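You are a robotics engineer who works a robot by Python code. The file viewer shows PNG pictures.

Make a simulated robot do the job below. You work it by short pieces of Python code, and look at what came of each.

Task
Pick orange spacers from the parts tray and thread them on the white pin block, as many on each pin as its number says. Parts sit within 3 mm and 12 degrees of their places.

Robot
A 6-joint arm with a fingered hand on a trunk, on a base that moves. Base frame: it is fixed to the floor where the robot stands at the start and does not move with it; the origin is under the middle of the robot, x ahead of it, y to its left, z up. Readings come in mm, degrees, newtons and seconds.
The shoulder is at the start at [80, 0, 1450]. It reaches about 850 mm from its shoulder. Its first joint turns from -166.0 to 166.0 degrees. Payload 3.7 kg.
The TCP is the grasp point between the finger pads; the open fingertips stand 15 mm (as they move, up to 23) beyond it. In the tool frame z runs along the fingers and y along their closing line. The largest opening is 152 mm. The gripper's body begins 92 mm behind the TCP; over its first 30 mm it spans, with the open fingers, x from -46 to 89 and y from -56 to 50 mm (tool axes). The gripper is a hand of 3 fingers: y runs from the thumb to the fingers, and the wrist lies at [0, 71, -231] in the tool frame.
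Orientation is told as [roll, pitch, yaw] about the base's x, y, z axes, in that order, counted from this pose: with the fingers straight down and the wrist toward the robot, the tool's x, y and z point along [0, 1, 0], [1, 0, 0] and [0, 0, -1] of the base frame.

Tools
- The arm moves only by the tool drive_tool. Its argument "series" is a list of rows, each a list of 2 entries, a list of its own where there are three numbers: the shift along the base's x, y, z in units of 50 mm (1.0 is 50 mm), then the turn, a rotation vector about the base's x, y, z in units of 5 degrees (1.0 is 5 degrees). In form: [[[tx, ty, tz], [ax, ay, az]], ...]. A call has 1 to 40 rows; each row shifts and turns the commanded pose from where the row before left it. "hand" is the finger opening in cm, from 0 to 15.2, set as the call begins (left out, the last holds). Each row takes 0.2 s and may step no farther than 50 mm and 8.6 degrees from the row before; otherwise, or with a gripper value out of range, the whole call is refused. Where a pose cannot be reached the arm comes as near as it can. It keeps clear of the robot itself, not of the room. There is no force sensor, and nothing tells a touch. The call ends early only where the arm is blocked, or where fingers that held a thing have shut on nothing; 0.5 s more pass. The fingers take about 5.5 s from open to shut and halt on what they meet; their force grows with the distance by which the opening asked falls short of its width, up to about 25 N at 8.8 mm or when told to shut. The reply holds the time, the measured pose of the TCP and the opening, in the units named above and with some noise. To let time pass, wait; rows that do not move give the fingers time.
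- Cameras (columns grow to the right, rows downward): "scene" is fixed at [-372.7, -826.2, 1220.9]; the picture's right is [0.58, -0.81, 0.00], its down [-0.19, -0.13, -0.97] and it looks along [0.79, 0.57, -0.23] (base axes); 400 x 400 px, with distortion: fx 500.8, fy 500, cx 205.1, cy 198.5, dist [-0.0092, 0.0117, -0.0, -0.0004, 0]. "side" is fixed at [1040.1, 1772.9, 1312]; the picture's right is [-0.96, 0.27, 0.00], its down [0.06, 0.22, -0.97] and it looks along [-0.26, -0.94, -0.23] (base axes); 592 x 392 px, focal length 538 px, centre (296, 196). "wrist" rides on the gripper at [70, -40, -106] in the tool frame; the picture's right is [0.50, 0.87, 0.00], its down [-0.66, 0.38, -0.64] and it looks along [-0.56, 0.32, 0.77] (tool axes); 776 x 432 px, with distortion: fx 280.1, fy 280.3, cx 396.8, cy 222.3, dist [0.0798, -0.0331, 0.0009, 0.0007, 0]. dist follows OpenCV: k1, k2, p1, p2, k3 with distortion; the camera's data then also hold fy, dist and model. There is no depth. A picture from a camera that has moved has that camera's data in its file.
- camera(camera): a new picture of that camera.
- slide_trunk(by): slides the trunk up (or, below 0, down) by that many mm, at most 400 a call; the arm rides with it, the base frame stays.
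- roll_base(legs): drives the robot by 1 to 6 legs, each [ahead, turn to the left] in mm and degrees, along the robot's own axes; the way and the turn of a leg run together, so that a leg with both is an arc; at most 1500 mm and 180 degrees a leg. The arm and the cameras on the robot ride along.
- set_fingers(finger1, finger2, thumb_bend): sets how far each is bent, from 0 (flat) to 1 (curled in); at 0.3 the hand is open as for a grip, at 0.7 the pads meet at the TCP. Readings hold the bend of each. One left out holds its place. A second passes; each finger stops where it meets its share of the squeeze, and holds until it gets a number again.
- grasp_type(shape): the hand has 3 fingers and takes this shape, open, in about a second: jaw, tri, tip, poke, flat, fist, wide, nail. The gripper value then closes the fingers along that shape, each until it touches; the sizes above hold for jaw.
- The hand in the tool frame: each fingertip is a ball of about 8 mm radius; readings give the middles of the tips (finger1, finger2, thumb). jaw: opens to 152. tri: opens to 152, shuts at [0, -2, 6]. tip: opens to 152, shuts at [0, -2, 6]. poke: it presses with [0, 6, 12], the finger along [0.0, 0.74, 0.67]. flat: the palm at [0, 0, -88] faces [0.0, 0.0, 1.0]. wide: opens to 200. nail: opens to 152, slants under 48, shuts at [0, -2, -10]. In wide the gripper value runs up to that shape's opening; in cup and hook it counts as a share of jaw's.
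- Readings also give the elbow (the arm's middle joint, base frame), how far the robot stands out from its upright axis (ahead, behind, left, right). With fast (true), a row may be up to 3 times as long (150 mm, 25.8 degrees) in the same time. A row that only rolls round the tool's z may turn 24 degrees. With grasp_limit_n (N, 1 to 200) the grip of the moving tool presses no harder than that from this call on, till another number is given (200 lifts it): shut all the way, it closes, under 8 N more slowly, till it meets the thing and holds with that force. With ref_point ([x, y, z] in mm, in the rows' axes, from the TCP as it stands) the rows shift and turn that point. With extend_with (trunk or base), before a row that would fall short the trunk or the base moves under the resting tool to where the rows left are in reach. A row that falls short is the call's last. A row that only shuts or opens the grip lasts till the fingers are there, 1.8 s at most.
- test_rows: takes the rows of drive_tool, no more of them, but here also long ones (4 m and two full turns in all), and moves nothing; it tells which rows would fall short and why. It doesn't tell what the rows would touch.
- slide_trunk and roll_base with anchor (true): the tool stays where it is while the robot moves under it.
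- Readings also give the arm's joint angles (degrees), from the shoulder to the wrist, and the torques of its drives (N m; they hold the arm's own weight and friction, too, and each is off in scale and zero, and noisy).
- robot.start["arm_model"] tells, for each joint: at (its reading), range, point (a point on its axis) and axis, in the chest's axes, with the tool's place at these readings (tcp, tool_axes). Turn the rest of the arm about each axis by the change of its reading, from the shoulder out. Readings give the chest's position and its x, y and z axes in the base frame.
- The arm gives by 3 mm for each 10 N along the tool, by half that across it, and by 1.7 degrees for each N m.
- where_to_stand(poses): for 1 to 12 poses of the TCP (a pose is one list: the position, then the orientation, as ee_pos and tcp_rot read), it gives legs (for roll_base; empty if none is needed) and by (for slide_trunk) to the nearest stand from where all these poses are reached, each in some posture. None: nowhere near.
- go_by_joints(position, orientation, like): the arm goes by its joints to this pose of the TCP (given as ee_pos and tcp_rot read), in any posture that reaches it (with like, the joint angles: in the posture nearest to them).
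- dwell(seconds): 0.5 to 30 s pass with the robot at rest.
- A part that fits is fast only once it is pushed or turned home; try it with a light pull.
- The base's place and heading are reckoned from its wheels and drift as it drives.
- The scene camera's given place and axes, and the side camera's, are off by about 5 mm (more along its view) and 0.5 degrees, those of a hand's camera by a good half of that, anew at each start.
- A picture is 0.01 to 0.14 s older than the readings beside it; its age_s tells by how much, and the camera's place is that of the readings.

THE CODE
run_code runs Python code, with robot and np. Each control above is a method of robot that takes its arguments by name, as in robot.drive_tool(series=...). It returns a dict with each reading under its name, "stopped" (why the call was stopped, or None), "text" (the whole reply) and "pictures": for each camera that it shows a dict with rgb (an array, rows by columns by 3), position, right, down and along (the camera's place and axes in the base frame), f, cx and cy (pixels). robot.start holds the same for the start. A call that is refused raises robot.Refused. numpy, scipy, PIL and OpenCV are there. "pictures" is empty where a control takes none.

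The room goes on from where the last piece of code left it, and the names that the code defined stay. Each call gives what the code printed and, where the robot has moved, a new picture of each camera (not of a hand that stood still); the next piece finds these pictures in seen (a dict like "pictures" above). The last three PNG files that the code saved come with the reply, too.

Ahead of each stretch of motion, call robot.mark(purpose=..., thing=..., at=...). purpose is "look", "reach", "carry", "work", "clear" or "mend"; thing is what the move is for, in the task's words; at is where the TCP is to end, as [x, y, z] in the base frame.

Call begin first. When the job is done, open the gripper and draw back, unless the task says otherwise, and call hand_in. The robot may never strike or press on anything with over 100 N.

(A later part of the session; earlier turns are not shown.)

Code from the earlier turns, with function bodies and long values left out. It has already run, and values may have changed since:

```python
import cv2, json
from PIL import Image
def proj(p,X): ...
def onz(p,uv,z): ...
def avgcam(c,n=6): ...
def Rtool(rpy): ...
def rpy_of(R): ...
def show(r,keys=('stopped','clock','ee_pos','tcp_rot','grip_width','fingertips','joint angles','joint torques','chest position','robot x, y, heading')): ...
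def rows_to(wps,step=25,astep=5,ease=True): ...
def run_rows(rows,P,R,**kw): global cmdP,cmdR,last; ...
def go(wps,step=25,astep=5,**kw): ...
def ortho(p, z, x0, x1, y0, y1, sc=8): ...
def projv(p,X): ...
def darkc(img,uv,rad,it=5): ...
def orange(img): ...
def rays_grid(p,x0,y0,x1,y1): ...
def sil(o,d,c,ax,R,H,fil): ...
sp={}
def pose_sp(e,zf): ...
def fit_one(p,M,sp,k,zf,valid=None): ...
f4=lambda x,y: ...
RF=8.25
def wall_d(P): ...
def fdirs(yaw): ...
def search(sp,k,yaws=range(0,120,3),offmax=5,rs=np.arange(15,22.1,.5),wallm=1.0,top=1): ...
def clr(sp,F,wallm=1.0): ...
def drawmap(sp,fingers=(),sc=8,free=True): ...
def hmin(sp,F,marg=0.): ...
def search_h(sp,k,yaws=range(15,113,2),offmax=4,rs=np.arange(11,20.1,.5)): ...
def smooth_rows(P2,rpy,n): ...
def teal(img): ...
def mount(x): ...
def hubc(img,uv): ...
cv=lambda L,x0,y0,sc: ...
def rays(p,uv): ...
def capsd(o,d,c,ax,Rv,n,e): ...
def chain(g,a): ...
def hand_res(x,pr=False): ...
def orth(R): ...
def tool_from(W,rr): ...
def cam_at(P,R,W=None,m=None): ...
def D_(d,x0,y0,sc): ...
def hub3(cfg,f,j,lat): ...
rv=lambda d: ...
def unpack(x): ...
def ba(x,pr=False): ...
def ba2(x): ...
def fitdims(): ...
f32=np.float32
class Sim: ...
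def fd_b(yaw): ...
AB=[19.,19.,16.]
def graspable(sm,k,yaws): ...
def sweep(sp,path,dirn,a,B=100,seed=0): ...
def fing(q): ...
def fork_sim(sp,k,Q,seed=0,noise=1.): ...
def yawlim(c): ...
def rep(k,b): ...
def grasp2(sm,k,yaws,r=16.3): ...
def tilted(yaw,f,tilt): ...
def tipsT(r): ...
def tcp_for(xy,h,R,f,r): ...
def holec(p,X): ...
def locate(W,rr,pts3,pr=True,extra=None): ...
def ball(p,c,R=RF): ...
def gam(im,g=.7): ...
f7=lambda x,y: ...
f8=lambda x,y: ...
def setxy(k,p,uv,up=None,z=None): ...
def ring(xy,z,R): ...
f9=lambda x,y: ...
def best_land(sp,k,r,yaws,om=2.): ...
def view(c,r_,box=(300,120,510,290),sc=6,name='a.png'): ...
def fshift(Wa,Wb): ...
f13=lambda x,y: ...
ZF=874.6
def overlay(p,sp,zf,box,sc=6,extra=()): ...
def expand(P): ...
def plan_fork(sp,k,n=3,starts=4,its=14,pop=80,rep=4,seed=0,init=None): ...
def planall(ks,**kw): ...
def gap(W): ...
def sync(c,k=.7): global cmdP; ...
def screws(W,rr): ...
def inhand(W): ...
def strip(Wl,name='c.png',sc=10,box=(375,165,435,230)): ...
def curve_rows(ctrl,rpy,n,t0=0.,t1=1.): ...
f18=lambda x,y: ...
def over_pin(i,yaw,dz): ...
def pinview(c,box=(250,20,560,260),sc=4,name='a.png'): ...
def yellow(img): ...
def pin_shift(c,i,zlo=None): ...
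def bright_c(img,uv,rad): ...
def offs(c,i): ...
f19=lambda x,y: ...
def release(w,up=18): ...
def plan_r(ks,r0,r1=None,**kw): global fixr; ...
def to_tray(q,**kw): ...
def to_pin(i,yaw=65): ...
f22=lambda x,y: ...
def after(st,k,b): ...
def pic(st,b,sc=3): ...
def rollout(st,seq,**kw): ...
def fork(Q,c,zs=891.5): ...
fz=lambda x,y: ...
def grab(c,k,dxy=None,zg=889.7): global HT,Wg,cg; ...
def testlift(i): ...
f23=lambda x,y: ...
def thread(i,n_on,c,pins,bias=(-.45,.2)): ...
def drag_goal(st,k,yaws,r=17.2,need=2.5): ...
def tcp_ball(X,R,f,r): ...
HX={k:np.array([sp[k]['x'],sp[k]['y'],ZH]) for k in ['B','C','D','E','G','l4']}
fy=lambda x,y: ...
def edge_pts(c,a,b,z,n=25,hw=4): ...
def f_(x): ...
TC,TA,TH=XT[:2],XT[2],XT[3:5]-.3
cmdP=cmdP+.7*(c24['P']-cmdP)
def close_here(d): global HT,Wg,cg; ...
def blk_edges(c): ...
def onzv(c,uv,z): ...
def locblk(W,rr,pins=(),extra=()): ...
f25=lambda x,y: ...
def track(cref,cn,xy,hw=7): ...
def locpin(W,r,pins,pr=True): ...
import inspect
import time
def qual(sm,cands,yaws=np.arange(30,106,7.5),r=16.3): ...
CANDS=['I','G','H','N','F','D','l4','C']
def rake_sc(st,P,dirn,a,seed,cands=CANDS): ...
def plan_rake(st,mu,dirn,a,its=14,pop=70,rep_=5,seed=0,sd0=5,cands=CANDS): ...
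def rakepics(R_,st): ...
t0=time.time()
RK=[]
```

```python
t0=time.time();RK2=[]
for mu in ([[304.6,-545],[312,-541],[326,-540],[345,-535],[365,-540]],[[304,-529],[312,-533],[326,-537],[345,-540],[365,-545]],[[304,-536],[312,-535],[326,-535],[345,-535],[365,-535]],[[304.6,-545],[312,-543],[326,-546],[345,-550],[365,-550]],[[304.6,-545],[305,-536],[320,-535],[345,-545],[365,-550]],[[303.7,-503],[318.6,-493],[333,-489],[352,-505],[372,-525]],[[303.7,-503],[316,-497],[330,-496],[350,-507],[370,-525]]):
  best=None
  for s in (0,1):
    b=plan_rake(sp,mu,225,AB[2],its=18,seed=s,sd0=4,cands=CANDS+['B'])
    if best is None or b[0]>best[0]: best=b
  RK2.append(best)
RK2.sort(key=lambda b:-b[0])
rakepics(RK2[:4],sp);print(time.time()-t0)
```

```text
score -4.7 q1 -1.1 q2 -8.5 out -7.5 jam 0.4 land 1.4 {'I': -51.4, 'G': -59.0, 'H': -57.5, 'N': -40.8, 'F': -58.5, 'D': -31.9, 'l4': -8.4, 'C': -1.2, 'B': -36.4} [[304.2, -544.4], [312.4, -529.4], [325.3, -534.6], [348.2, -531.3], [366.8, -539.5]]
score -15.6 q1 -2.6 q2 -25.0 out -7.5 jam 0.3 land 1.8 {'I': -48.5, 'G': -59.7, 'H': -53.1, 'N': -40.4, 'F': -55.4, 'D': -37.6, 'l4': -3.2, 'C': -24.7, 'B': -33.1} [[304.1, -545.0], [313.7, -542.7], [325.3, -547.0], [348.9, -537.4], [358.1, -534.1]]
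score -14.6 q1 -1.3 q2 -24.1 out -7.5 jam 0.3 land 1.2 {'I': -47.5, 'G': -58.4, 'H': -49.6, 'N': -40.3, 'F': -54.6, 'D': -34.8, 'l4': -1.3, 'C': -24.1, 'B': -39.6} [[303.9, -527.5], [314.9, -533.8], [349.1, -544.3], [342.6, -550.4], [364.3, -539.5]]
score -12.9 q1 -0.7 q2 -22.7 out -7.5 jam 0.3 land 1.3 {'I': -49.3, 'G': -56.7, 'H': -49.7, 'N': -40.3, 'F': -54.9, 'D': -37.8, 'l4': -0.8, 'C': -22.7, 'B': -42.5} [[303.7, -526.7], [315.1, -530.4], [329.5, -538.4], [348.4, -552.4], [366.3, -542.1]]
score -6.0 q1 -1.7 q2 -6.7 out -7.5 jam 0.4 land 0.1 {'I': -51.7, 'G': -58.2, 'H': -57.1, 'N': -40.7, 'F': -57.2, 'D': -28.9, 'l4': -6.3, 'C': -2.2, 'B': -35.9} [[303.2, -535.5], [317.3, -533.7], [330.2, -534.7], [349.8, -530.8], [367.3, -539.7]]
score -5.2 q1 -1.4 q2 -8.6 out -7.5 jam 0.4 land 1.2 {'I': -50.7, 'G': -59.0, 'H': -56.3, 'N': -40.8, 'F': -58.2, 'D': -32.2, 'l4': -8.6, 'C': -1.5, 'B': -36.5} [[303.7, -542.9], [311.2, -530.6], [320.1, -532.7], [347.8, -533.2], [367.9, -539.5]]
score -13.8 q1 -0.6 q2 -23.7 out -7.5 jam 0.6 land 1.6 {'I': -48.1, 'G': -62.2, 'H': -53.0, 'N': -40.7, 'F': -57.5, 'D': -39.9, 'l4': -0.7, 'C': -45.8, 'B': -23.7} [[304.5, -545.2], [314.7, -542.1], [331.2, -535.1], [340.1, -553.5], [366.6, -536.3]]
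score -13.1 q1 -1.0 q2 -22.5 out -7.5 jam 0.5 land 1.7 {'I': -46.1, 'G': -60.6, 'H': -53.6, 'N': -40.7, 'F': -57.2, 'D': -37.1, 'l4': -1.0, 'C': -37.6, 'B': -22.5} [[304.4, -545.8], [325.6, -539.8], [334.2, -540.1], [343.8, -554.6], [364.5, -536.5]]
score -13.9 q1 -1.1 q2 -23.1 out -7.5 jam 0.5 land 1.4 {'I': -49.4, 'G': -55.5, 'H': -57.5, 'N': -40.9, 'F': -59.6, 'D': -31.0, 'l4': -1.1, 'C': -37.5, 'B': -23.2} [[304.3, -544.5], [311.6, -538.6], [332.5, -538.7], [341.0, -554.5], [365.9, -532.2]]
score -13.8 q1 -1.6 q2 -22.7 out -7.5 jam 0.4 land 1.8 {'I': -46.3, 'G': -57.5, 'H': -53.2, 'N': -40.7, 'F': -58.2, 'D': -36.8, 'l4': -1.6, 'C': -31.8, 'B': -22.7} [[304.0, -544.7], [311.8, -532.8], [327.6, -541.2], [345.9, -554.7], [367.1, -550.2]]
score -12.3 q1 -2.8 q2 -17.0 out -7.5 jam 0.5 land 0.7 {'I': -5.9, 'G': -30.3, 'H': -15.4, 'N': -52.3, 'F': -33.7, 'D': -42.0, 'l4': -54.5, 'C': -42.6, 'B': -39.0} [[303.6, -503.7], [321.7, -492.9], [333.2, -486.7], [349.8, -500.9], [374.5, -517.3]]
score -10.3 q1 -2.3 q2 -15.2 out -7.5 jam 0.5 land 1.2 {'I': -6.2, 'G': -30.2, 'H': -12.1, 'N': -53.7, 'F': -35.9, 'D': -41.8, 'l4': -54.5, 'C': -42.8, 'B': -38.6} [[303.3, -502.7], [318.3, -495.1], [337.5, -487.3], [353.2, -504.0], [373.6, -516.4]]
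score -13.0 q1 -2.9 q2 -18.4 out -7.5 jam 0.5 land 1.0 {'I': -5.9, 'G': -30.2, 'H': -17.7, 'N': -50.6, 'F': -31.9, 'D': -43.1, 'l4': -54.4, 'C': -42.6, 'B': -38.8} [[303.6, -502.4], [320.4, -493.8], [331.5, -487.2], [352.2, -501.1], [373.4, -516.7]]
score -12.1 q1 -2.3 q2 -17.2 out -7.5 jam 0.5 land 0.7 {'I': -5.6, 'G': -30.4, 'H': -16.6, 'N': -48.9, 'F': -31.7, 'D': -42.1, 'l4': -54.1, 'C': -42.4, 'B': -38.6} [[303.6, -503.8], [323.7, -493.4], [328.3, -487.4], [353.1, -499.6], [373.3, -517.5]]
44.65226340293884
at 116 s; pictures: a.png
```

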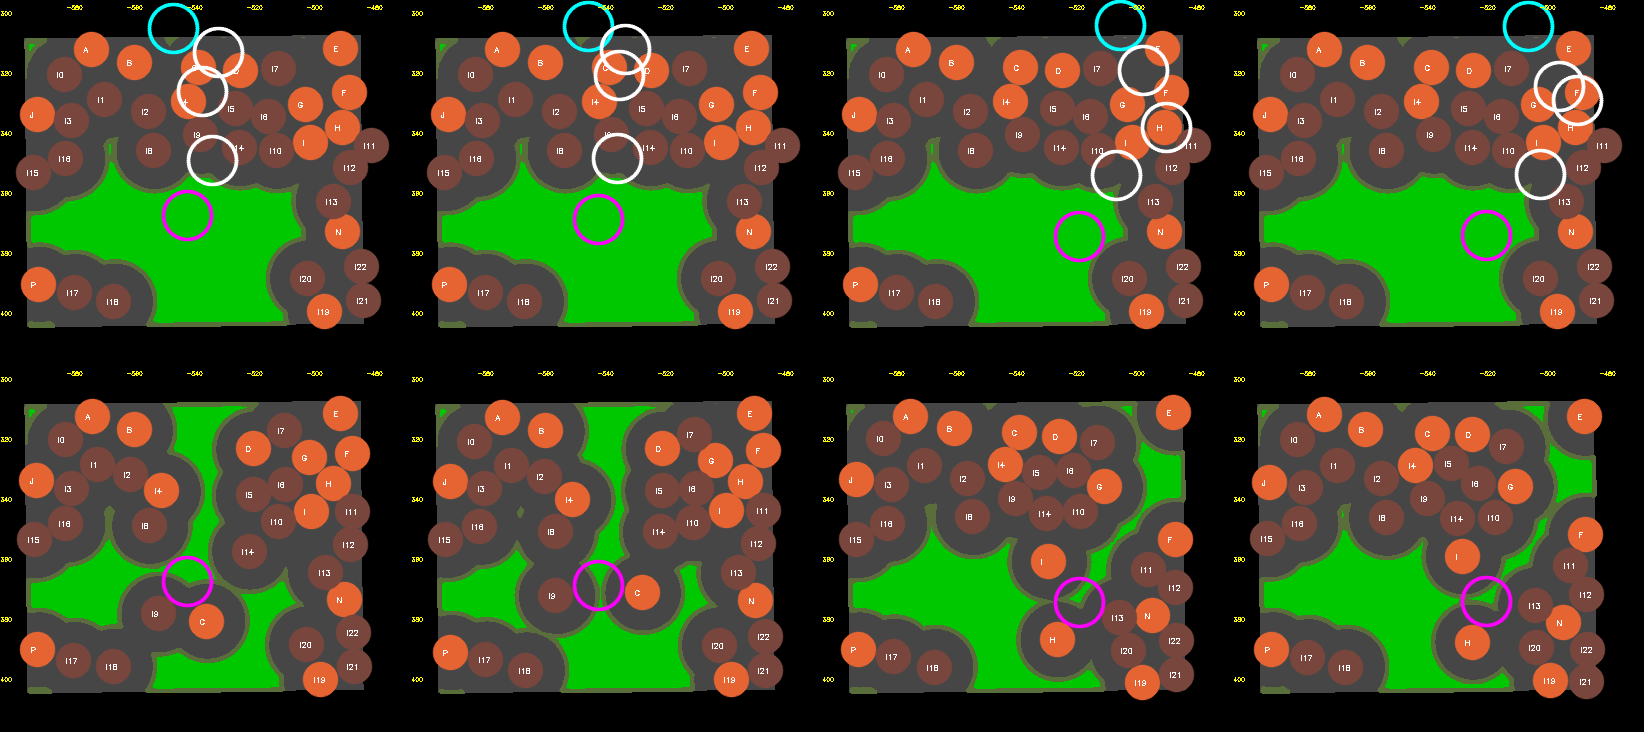

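```python
S=avgcam('side',3);S2=avgcam('scene',3)
def crop_at(p,X,h,sc):
    u=proj(p,np.array(X,float)).round().astype(int);return cv2.resize(p['rgb'][max(0,u[1]-h[1]):u[1]+h[1],max(0,u[0]-h[0]):u[0]+h[0]],None,fx=sc,fy=sc,interpolation=cv2.INTER_CUBIC)
Image.fromarray(crop_at(S2,[340,-480,890],(130,70),5)).save('b.png')
def thumbP(xyz,R): return np.array(xyz,float)-R@tipsT(42.25)[2]
for yw in (40,50,60,75):
    Rr=tilted(yw,2,18);rp=rpy_of(Rr)
    wps=[(cmdP+[0,0,36],None)]+[(thumbP(p,Rr),rp) for p in([303.7,-540,900],[303.7,-540,886.5],[330,-534,883.5],[367,-539,883.5])]
    rows=rows_to(wps,40,8)[0]
    print(yw,rp,robot.test_rows(series=rows)['text'][:300])
    for p in ([303.7,-540,886.5],[330,-534,883.5],[367,-539,883.5]): print((thumbP(p,Rr)+tipsT(42.25)@Rr.T).round(0).tolist())
```

```text
40 [  0. -18.  40.] every row is in reach
fingertips at the last pose, as now bent (base frame): [[395.0, -499.0, 897.0], [410.0, -517.0, 898.0], [389.0, -519.0, 893.0]]
[[326.0, -473.0, 906.0], [373.0, -529.0, 906.0], [304.0, -540.0, 886.0]]
[[353.0, -467.0, 903.0], [400.0, -523.0, 903.0], [330.0, -534.0, 884.0]]
[[390.0, -472.0, 903.0], [437.0, -528.0, 903.0], [367.0, -539.0, 884.0]]
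50 [ -0. -18.  50.] every row is in reach
fingertips at the last pose, as now bent (base frame): [[387.0, -495.0, 898.0], [406.0, -511.0, 899.0], [385.0, -516.0, 893.0]]
[[314.0, -470.0, 906.0], [370.0, -517.0, 906.0], [304.0, -540.0, 886.0]]
[[341.0, -464.0, 903.0], [397.0, -511.0, 903.0], [330.0, -534.0, 884.0]]
[[378.0, -469.0, 903.0], [434.0, -516.0, 903.0], [367.0, -539.0, 884.0]]
60 [ -0. -18.  60.] every row is in reach
fingertips at the last pose, as now bent (base frame): [[380.0, -492.0, 898.0], [400.0, -504.0, 899.0], [381.0, -513.0, 893.0]]
[[302.0, -470.0, 906.0], [366.0, -506.0, 906.0], [304.0, -540.0, 886.0]]
[[328.0, -464.0, 903.0], [392.0, -500.0, 903.0], [330.0, -534.0, 884.0]]
[[365.0, -469.0, 903.0], [429.0, -505.0, 903.0], [367.0, -539.0, 884.0]]
75 [  0. -18.  75.] every row is in reach
fingertips at the last pose, as now bent (base frame): [[367.0, -490.0, 898.0], [390.0, -497.0, 899.0], [374.0, -510.0, 893.0]]
[[284.0, -472.0, 906.0], [355.0, -491.0, 906.0], [304.0, -540.0, 886.0]]
[[310.0, -466.0, 903.0], [381.0, -485.0, 903.0], [330.0, -534.0, 884.0]]
[[347.0, -471.0, 903.0], [418.0, -490.0, 903.0], [367.0, -539.0, 884.0]]
at 116 s; pictures: scene, wrist, side, b.png
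```

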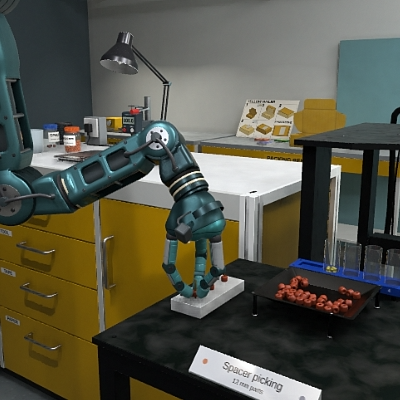

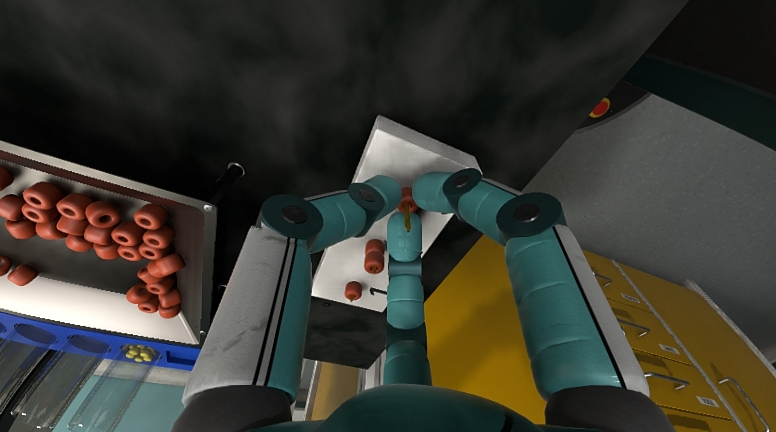

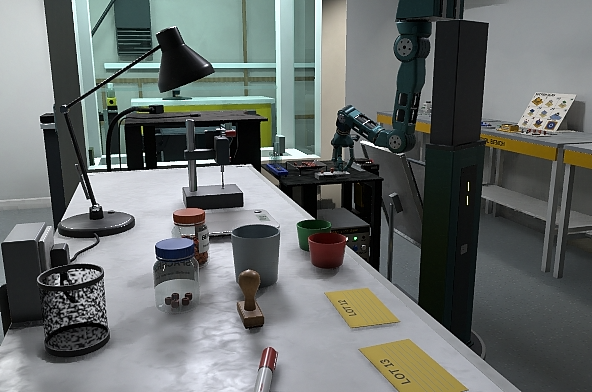

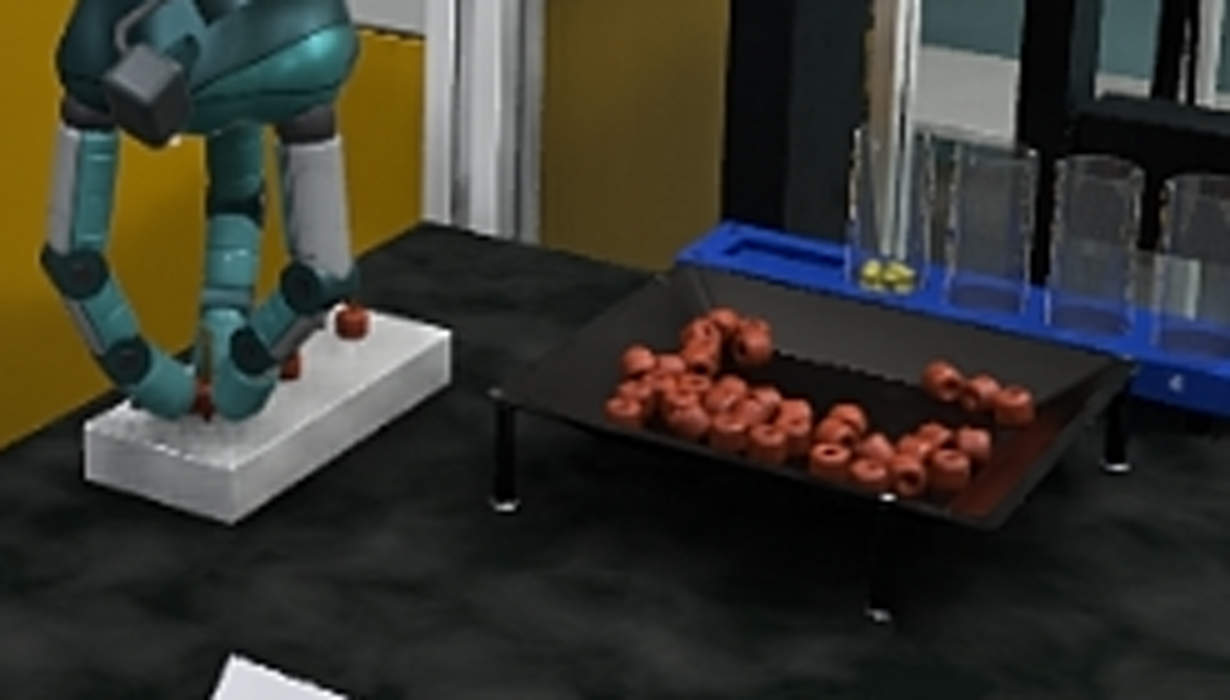

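```python
W=avgcam('wrist',2);c=locpin(W,last,[],False)
u0=proj(S2,np.array([340.,-480,890])).round().astype(int)
us=np.array([u0[0]-130+888/5,u0[1]-70+272/5])
def rayof(p,uv):
    o=np.array(p['position'],float);X=onz(p,uv,800.);d=X-o;return o,d/np.linalg.norm(d)
def tri2(a,b):
    A=np.zeros((3,3));bb=np.zeros(3)
    for o,d in(a,b):
        M=np.eye(3)-np.outer(d,d);A+=M;bb+=M@o
    return np.linalg.solve(A,bb)
print(tri2(rayof(S2,us),rayof(c,np.array([138.,353]))))
```

```text
[ 479.89 -507.99  879.65]
at 116 s; pictures: none, as the robot has not moved
```

```python
r=release(1.8,up=36)
Wr=avgcam('wrist',2);cr=locpin(Wr,r,[]);strip([Wr],box=(355,130,455,250))
Rr=tilted(65,2,17);Pk=thumbP([303.7,-540,897],Rr)
robot.mark(purpose='reach',thing='orange spacers in the parts tray',at=Pk.tolist())
rows=curve_rows([cmdP+[0,-5,30],Pk+[0,0,35],Pk],rpy_of(Rr),12)
t=robot.test_rows(series=rows[0])['text'];assert 'every row' in t,t
r=run_rows(*rows,hand=6.8);show(r)
W=avgcam('wrist',3);c=locate(W,r,HX);view(c,42.25,(230,100,500,310),5)
```

```text
read [ 242.18 -372.2   927.87] vision [ 242.14 -372.82  927.81] [-0.08  0.15 84.9 ] cmd [ 243.42 -372.3   928.5 ] [ 0.  0. 85.] {'E': 0.2, 'G': 0.3, 'C': 0.1, 'D': 0.2, 'B': 0.2, 'I': 0.5, 'l4': 0.6, 'x0': 0.2, 'x1': 0.0}
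stopped None
clock 120.9
ee_pos [318.7, -505.1, 917.4]
tcp_rot [-0.1, -17.3, 64.9]
grip_width 67.7
fingertips [[37.5, 21.5, 5.8], [-37.0, 20.6, 6.6], [0.1, -41.9, 6.5]]
joint angles [2.3, 36.0, 0.0, 69.0, -17.8, -90.5, -130.0]
joint torques [0.06, 12.96, 0.12, 5.16, -0.22, 0.2, 0.05]
chest position [52.9, -0.6, 1379.3]
robot x, y, heading [55.5, 1.2, -60.2]
read [ 319.2  -505.45  916.89] vision [ 318.87 -505.21  916.22] [ -0.09 -17.25  64.88] cmd [ 320.01 -505.02  915.28] [  0. -17.  65.] {'D': 0.3, 'E': 0.2, 'G': 0.1}
tips [[295.1, -469.7], [361.3, -500.8], [302.5, -540.1]] [33.66 33.77 14.92]
at 121 s; pictures: scene, wrist, side, c.png, a.png
```

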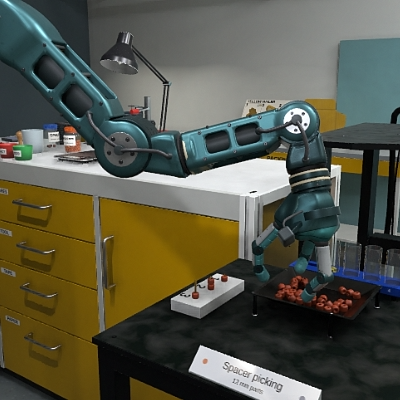

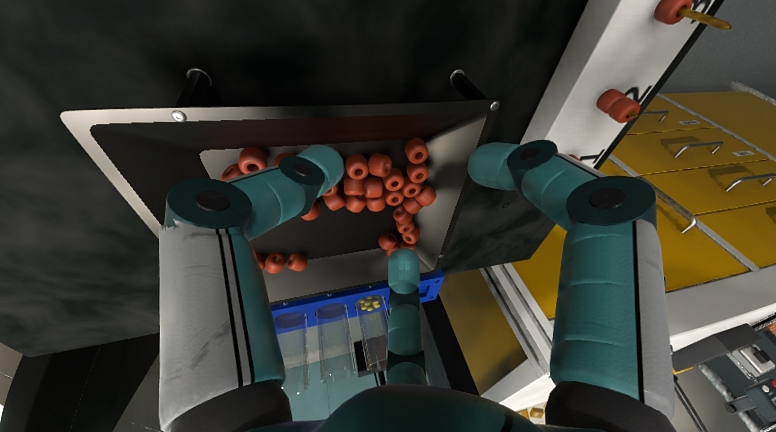

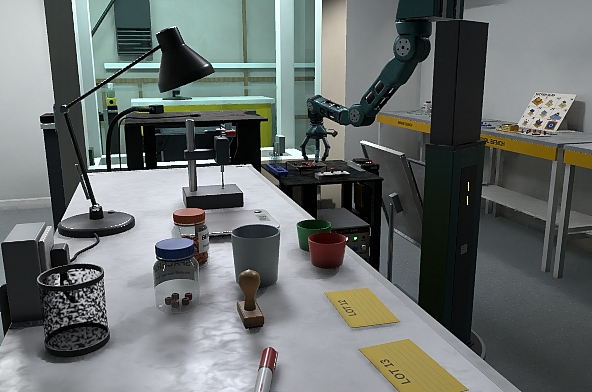

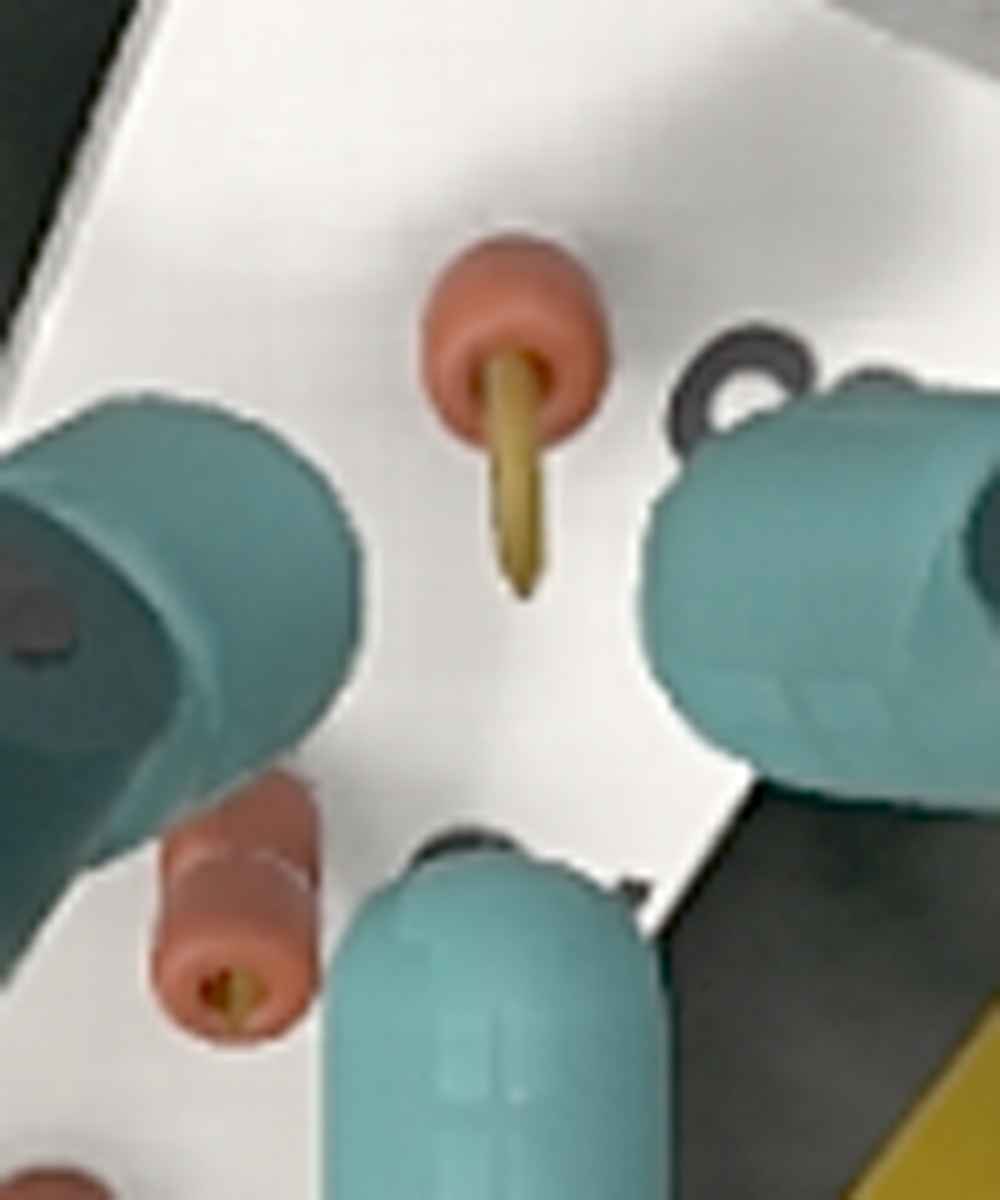

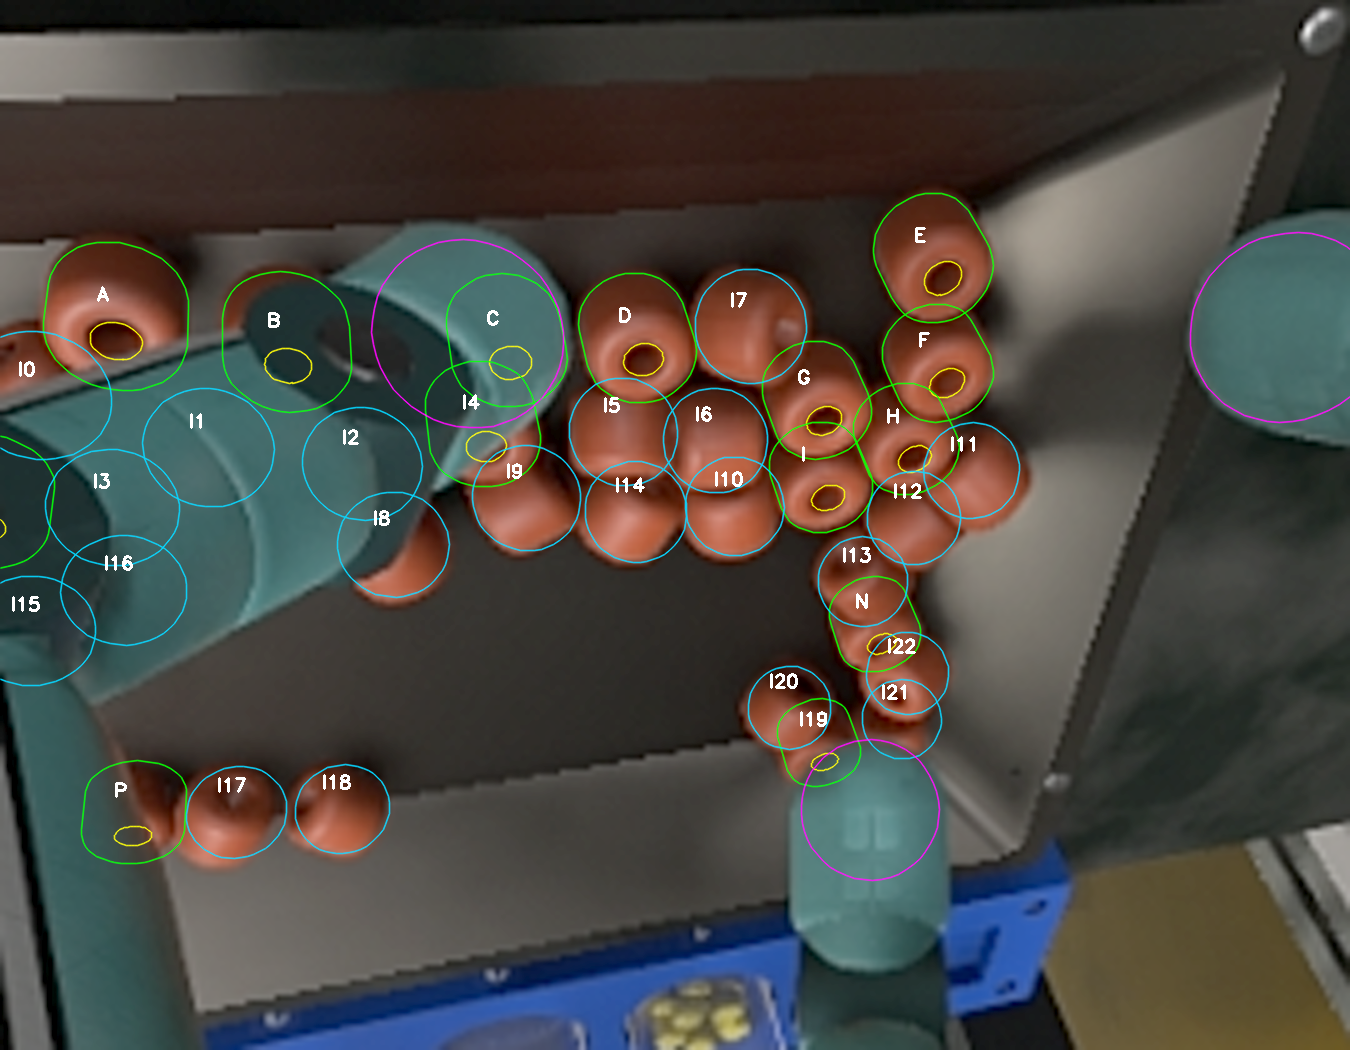

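```python
RK3=[]
for s in range(4):
    RK3.append(plan_rake(sp,[[303.3,-537],[312,-533.5],[330,-534.5],[348,-531.5],[363,-538]],245,AB[2],its=16,seed=s,sd0=1.5,rep_=8,cands=CANDS+['B']))
RK3.sort(key=lambda b:-b[0]);rakepics(RK3,sp)
```

```text
score -4.6 q1 -1.3 q2 -7.7 out -7.5 jam 0.4 land 0.9 {'I': -51.1, 'G': -58.7, 'H': -56.9, 'N': -40.7, 'F': -58.3, 'D': -30.8, 'l4': -7.5, 'C': -1.4, 'B': -36.2} [[303.4, -541.7], [312.7, -532.1], [329.5, -534.0], [346.2, -531.7], [364.6, -539.1]]
score -5.8 q1 -1.7 q2 -6.8 out -7.5 jam 0.4 land -0.1 {'I': -51.9, 'G': -57.6, 'H': -57.6, 'N': -40.7, 'F': -57.5, 'D': -28.3, 'l4': -6.5, 'C': -1.9, 'B': -36.0} [[303.3, -535.5], [311.1, -533.1], [332.8, -534.8], [346.8, -529.7], [362.6, -538.2]]
score -5.8 q1 -1.6 q2 -6.8 out -7.5 jam 0.4 land 0.0 {'I': -51.5, 'G': -57.5, 'H': -57.5, 'N': -40.7, 'F': -57.4, 'D': -28.0, 'l4': -6.5, 'C': -2.0, 'B': -35.9} [[303.2, -535.3], [311.4, -534.0], [332.1, -534.3], [346.5, -530.3], [363.3, -539.3]]
score -4.4 q1 -1.1 q2 -7.8 out -7.5 jam 0.4 land 0.9 {'I': -51.5, 'G': -58.7, 'H': -56.9, 'N': -40.7, 'F': -58.0, 'D': -30.0, 'l4': -7.6, 'C': -1.3, 'B': -36.3} [[303.6, -542.0], [310.6, -531.9], [329.9, -534.4], [348.3, -531.3], [364.1, -540.5]]
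at 121 s; pictures: a.png
```

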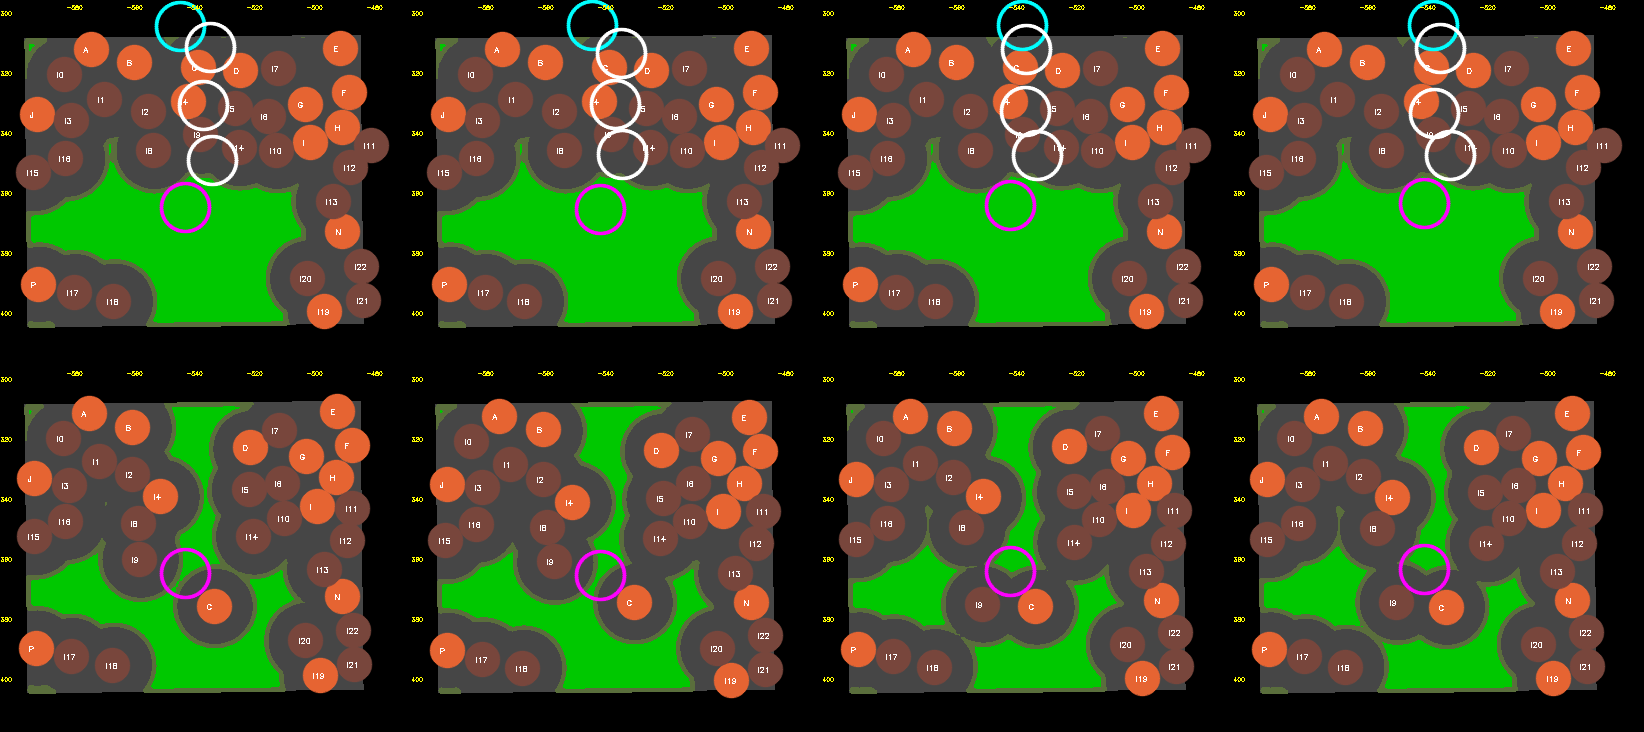

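```python
c_pre=c;sp_pre={k:dict(v) for k,v in sp.items()}
sync(c)
robot.mark(purpose='work',thing='orange spacer, pushed out of the heap to where the fingers fit round it',at=thumbP([363,-539,884.7],Rr).tolist())
wps=[(thumbP(p,Rr),None,s) for p,s in(([303.8,-538,888.3],4.5),([306.5,-535,886.4],4),([310.3,-532.8,884.9],3),([331,-534.3,884.7],3))]
r=go(wps);show(r)
W=avgcam('wrist',3)
HXs={k:HX[k] for k in('E','J','B') if k in HX}
c=locate(W,r,HXs);view(c,42.25,(230,70,500,280),5)
S2=avgcam('scene',4);Image.fromarray(crop_at(S2,[350,-535,885],(70,40),8)).save('b.png')
```

```text
stopped None
clock 124.1
ee_pos [349.4, -497.6, 902.2]
tcp_rot [-0.1, -17.2, 65.0]
grip_width 68.7
fingertips [[37.5, 21.5, 5.8], [-37.0, 20.6, 6.6], [0.1, -41.9, 6.5]]
joint angles [-1.1, 37.3, 0.0, 63.6, -18.7, -87.6, -125.6]
joint torques [-0.07, 13.48, 0.24, 4.51, -0.21, 0.2, 0.07]
chest position [53.1, -0.7, 1379.3]
robot x, y, heading [55.5, 1.2, -60.2]
read [ 348.36 -497.57  901.95] vision [ 348.46 -498.75  902.37] [ -0.19 -17.13  65.06] cmd [ 347.31 -499.32  902.98] [  0. -17.  65.] {'E': 0.1, 'B': 0.1}
tips [[324.6, -463.3], [390.9, -494.3], [332.2, -533.7]] [19.71 19.94  1.16]
at 124 s; pictures: scene, wrist, side, a.png, b.png
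```

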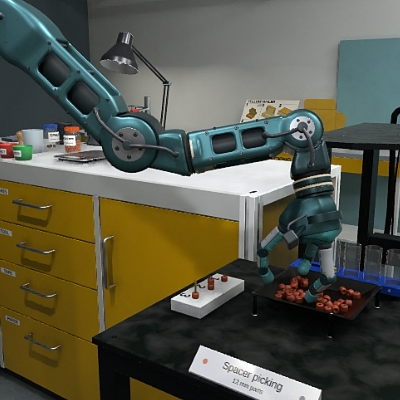

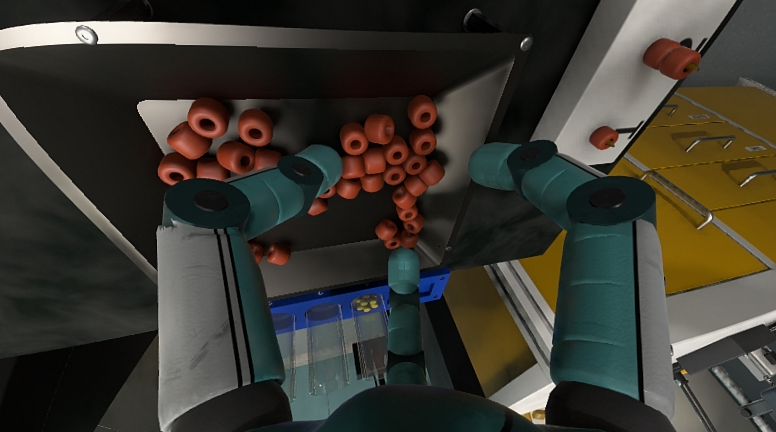

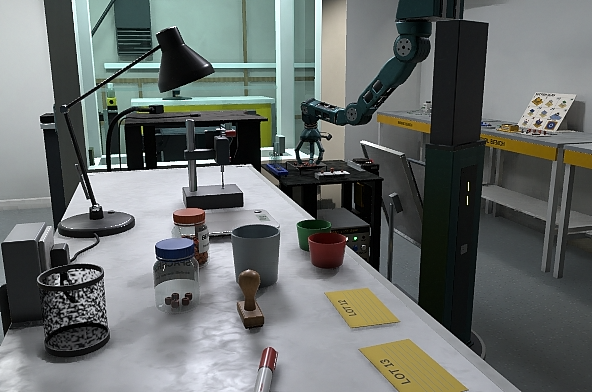

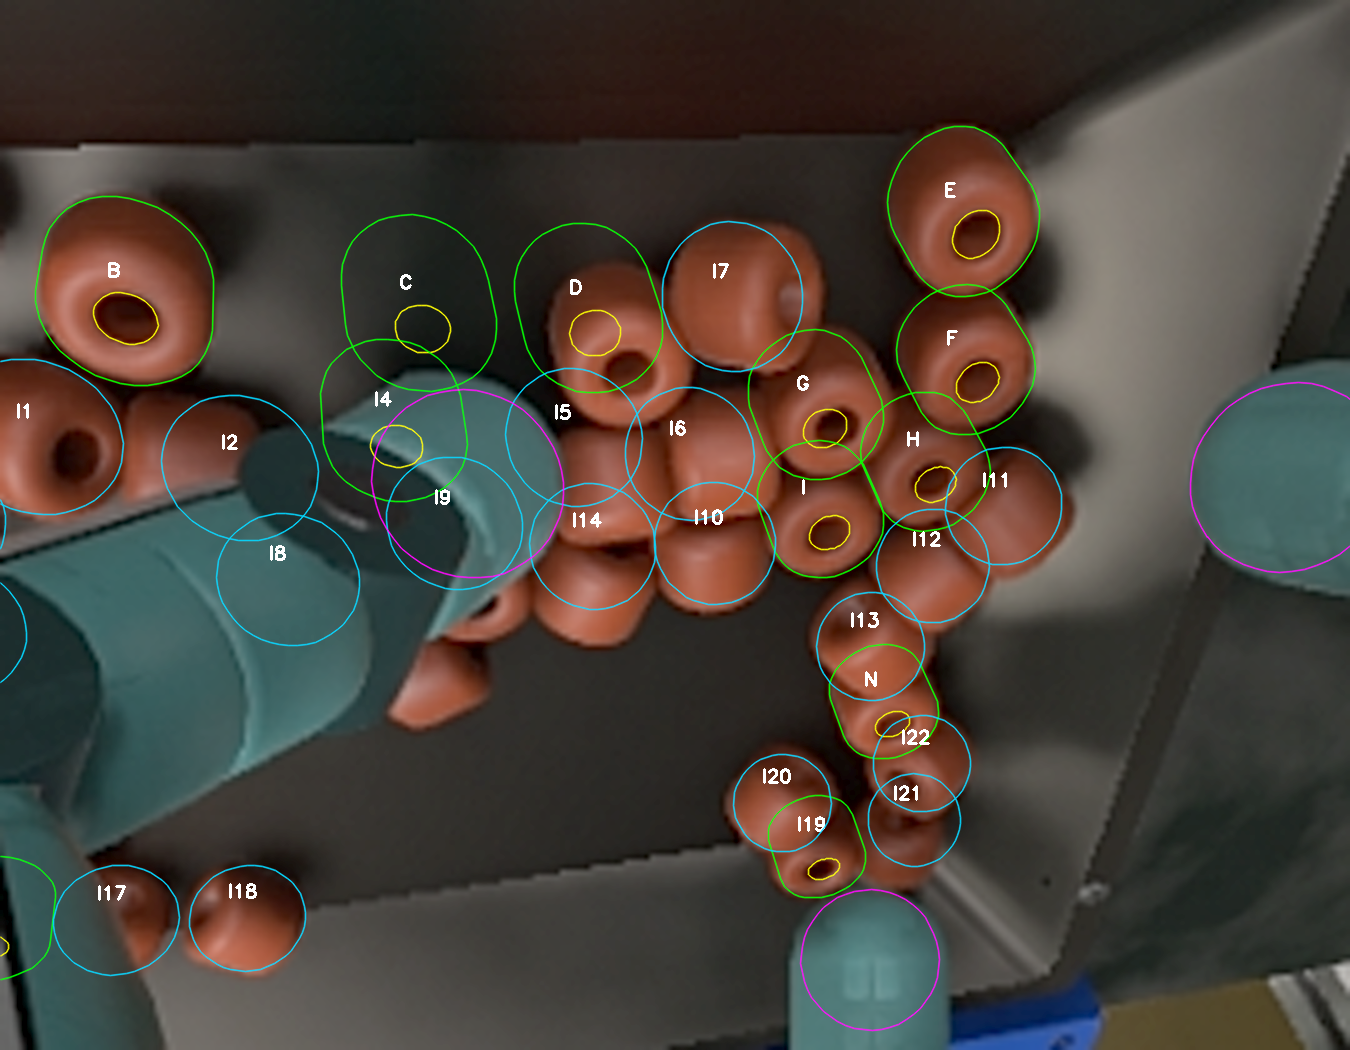

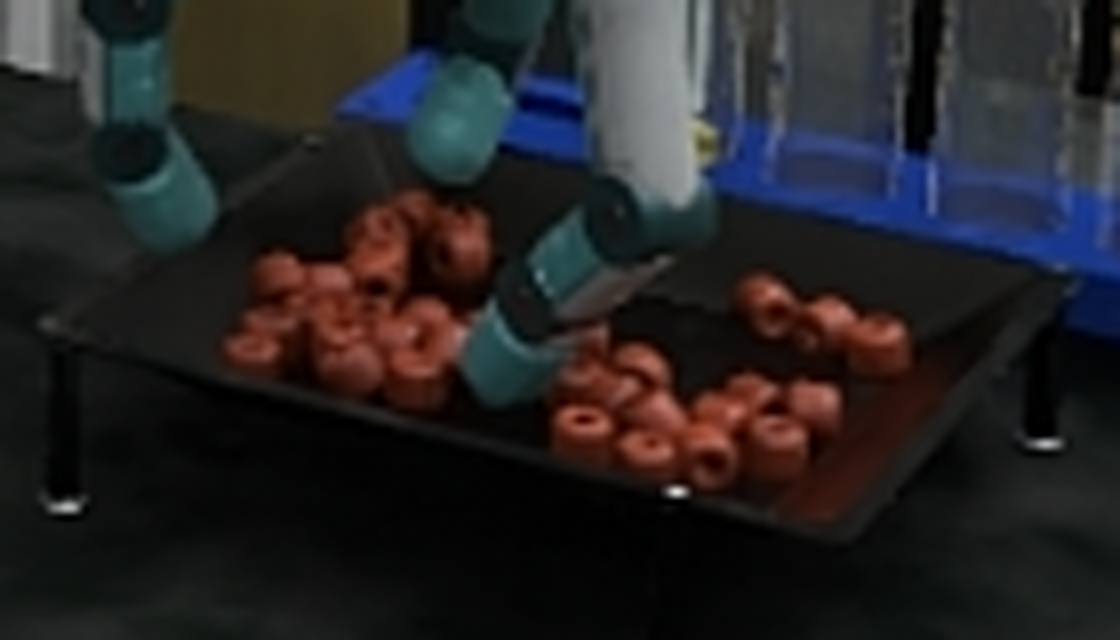

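```python
U=lambda x,y:cv([(x,y)],230,70,5)[0]
setxy('C',c,U(476,596));setxy('D',c,U(631,373));setxy('G',c,U(833,424))
for k,p in dict(l9=(428,668),l14=(595,585),l5=(610,478),l6=(715,455),l7=(745,297),l2=(200,462)).items(): setxy(k,c,U(*p),z=879.6)
sp['l4'].update(x=337.5,y=-547.5);sp['l8'].update(x=348,y=-554)
print({k:(round(sp[k]['x'],1),round(sp[k]['y'],1)) for k in('C','D','G','l9','l14','l5','l6','l7','l2')})
T0=(c['P']+c['R']@tipsT(42.25)[2])[:2]
def plan_rest(st,T0,mu,dirn,a,its=14,pop=70,rep_=8,seed=0,sd0=3,cands=['C','l4','D','B']):
    g=np.random.default_rng(seed);mu=np.array([T0]+list(mu),float);sd=np.full(mu.shape,float(sd0))
    def S(P,s):
        sm=rake_sc(st,P,dirn,a,s,cands);sm.score=sm.score-2*np.minimum(sm.land-.7,0)-np.maximum(P[:,-1,0]-364,0);return sm
    for it in range(its):
        sd[0]=0;P=mu+sd*g.normal(size=(pop,)+mu.shape);P[0]=mu
        sc=S(np.repeat(P,rep_,0),it).score.reshape(pop,rep_).mean(1);el=P[np.argsort(-sc)[:pop//7]];mu=el.mean(0);sd=.3*sd+.8*el.std(0)+.03
    sm=S(np.repeat(mu[None],100,0),99)
    print('score %.1f q1 %.1f q2 %.1f'%(sm.score.mean(),sm.qs[:,0].mean(),sm.qs[:,1].mean()),dict(zip(cands,sm.q.mean(0).round(1).tolist())),mu.round(1).tolist())
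    return sm.score.mean(),mu,sm
RK4=[plan_rest(sp,T0,m,245,AB[2],seed=s) for s,m in enumerate(([[346,-532],[363,-538]],[[340,-534],[358,-534]],[[345,-536],[363,-534]],[[340,-530],[360,-540]]))]
rakepics(RK4,sp)
```

```text
{'C': (np.float64(346.3), np.float64(-534.3)), 'D': (np.float64(322.5), np.float64(-518.9)), 'G': (np.float64(329.2), np.float64(-499.7)), 'l9': (np.float64(358.2), np.float64(-539.9)), 'l14': (np.float64(349.0), np.float64(-522.3)), 'l5': (np.float64(335.8), np.float64(-520.5)), 'l6': (np.float64(334.0), np.float64(-510.3)), 'l7': (np.float64(317.6), np.float64(-508.1)), 'l2': (np.float64(331.2), np.float64(-555.7))}
score -1.7 q1 -0.4 q2 -6.5 {'C': -0.4, 'l4': -6.5, 'D': -29.4, 'B': -35.7} [[332.2, -533.7], [347.5, -530.9], [363.0, -541.3]]
score -1.9 q1 -0.4 q2 -7.0 {'C': -0.4, 'l4': -7.0, 'D': -30.3, 'B': -35.8} [[332.2, -533.7], [345.3, -531.9], [362.8, -540.2]]
score -1.7 q1 -0.5 q2 -6.5 {'C': -0.5, 'l4': -6.5, 'D': -29.2, 'B': -35.6} [[332.2, -533.7], [346.7, -530.4], [362.8, -541.0]]
score -1.7 q1 -0.4 q2 -6.7 {'C': -0.4, 'l4': -6.7, 'D': -29.6, 'B': -35.8} [[332.2, -533.7], [347.3, -531.3], [362.6, -541.1]]
at 124 s; pictures: a.png
```

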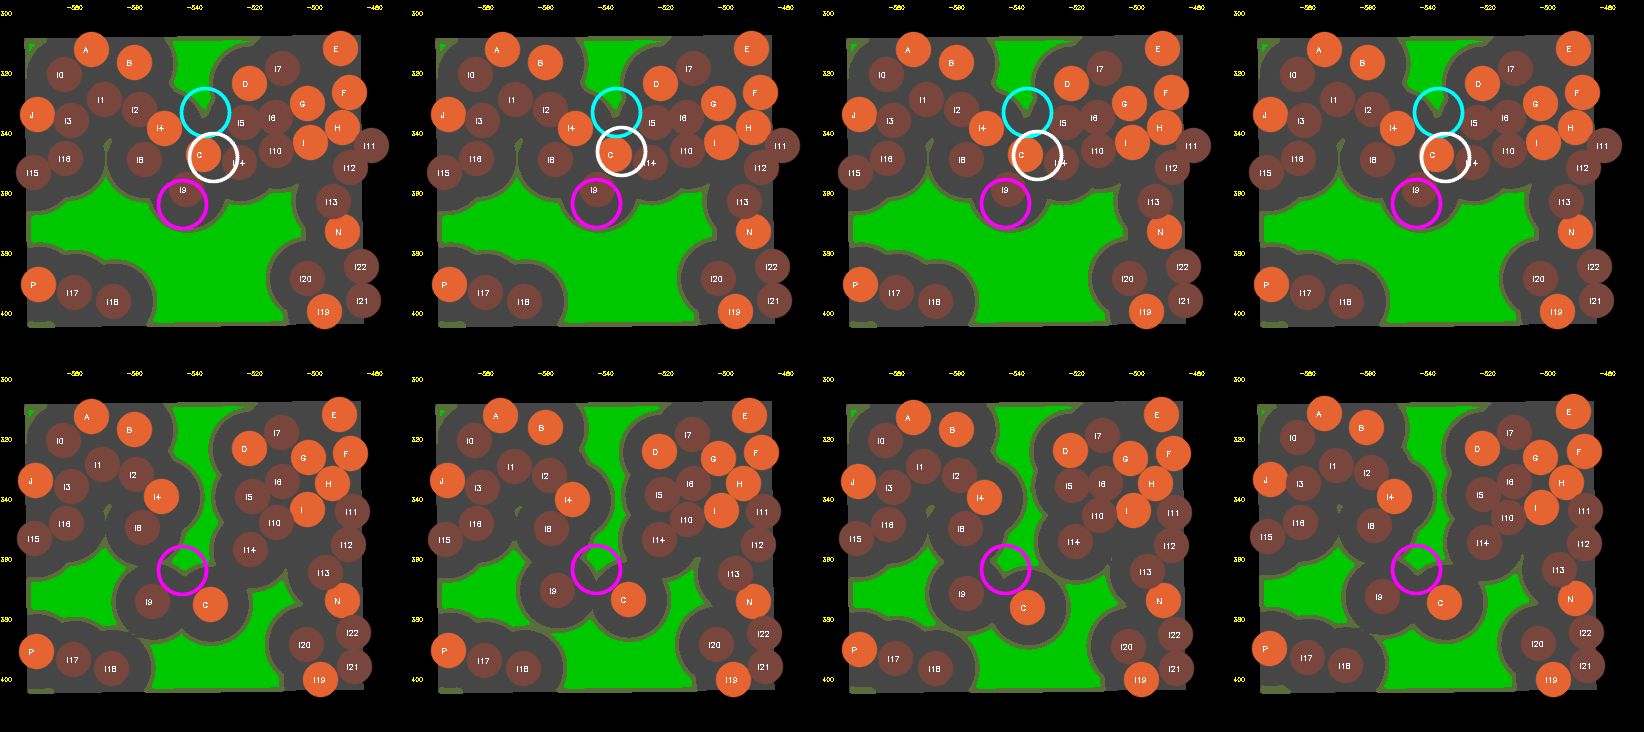

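```python
sync(c,.6)
r=go([(thumbP([347,-531.9,884.7],Rr),None,3)])
W=avgcam('wrist',3);c=locate(W,r,HXs);view(c,42.25,(230,70,500,280),5)
S2=avgcam('scene',4);Image.fromarray(crop_at(S2,[350,-535,885],(70,40),8)).save('b.png')
```

```text
read [ 363.5  -496.83  902.12] vision [ 363.48 -497.66  902.74] [ -0.15 -17.19  65.05] cmd [ 363.31 -496.92  902.98] [  0. -17.  65.] {'E': 0.0, 'J': 0.1, 'B': 0.1}
tips [[339.6, -462.2], [405.9, -493.2], [347.2, -532.6]] [20.12 20.3   1.48]
at 126 s; pictures: scene, wrist, side, a.png, b.png
```

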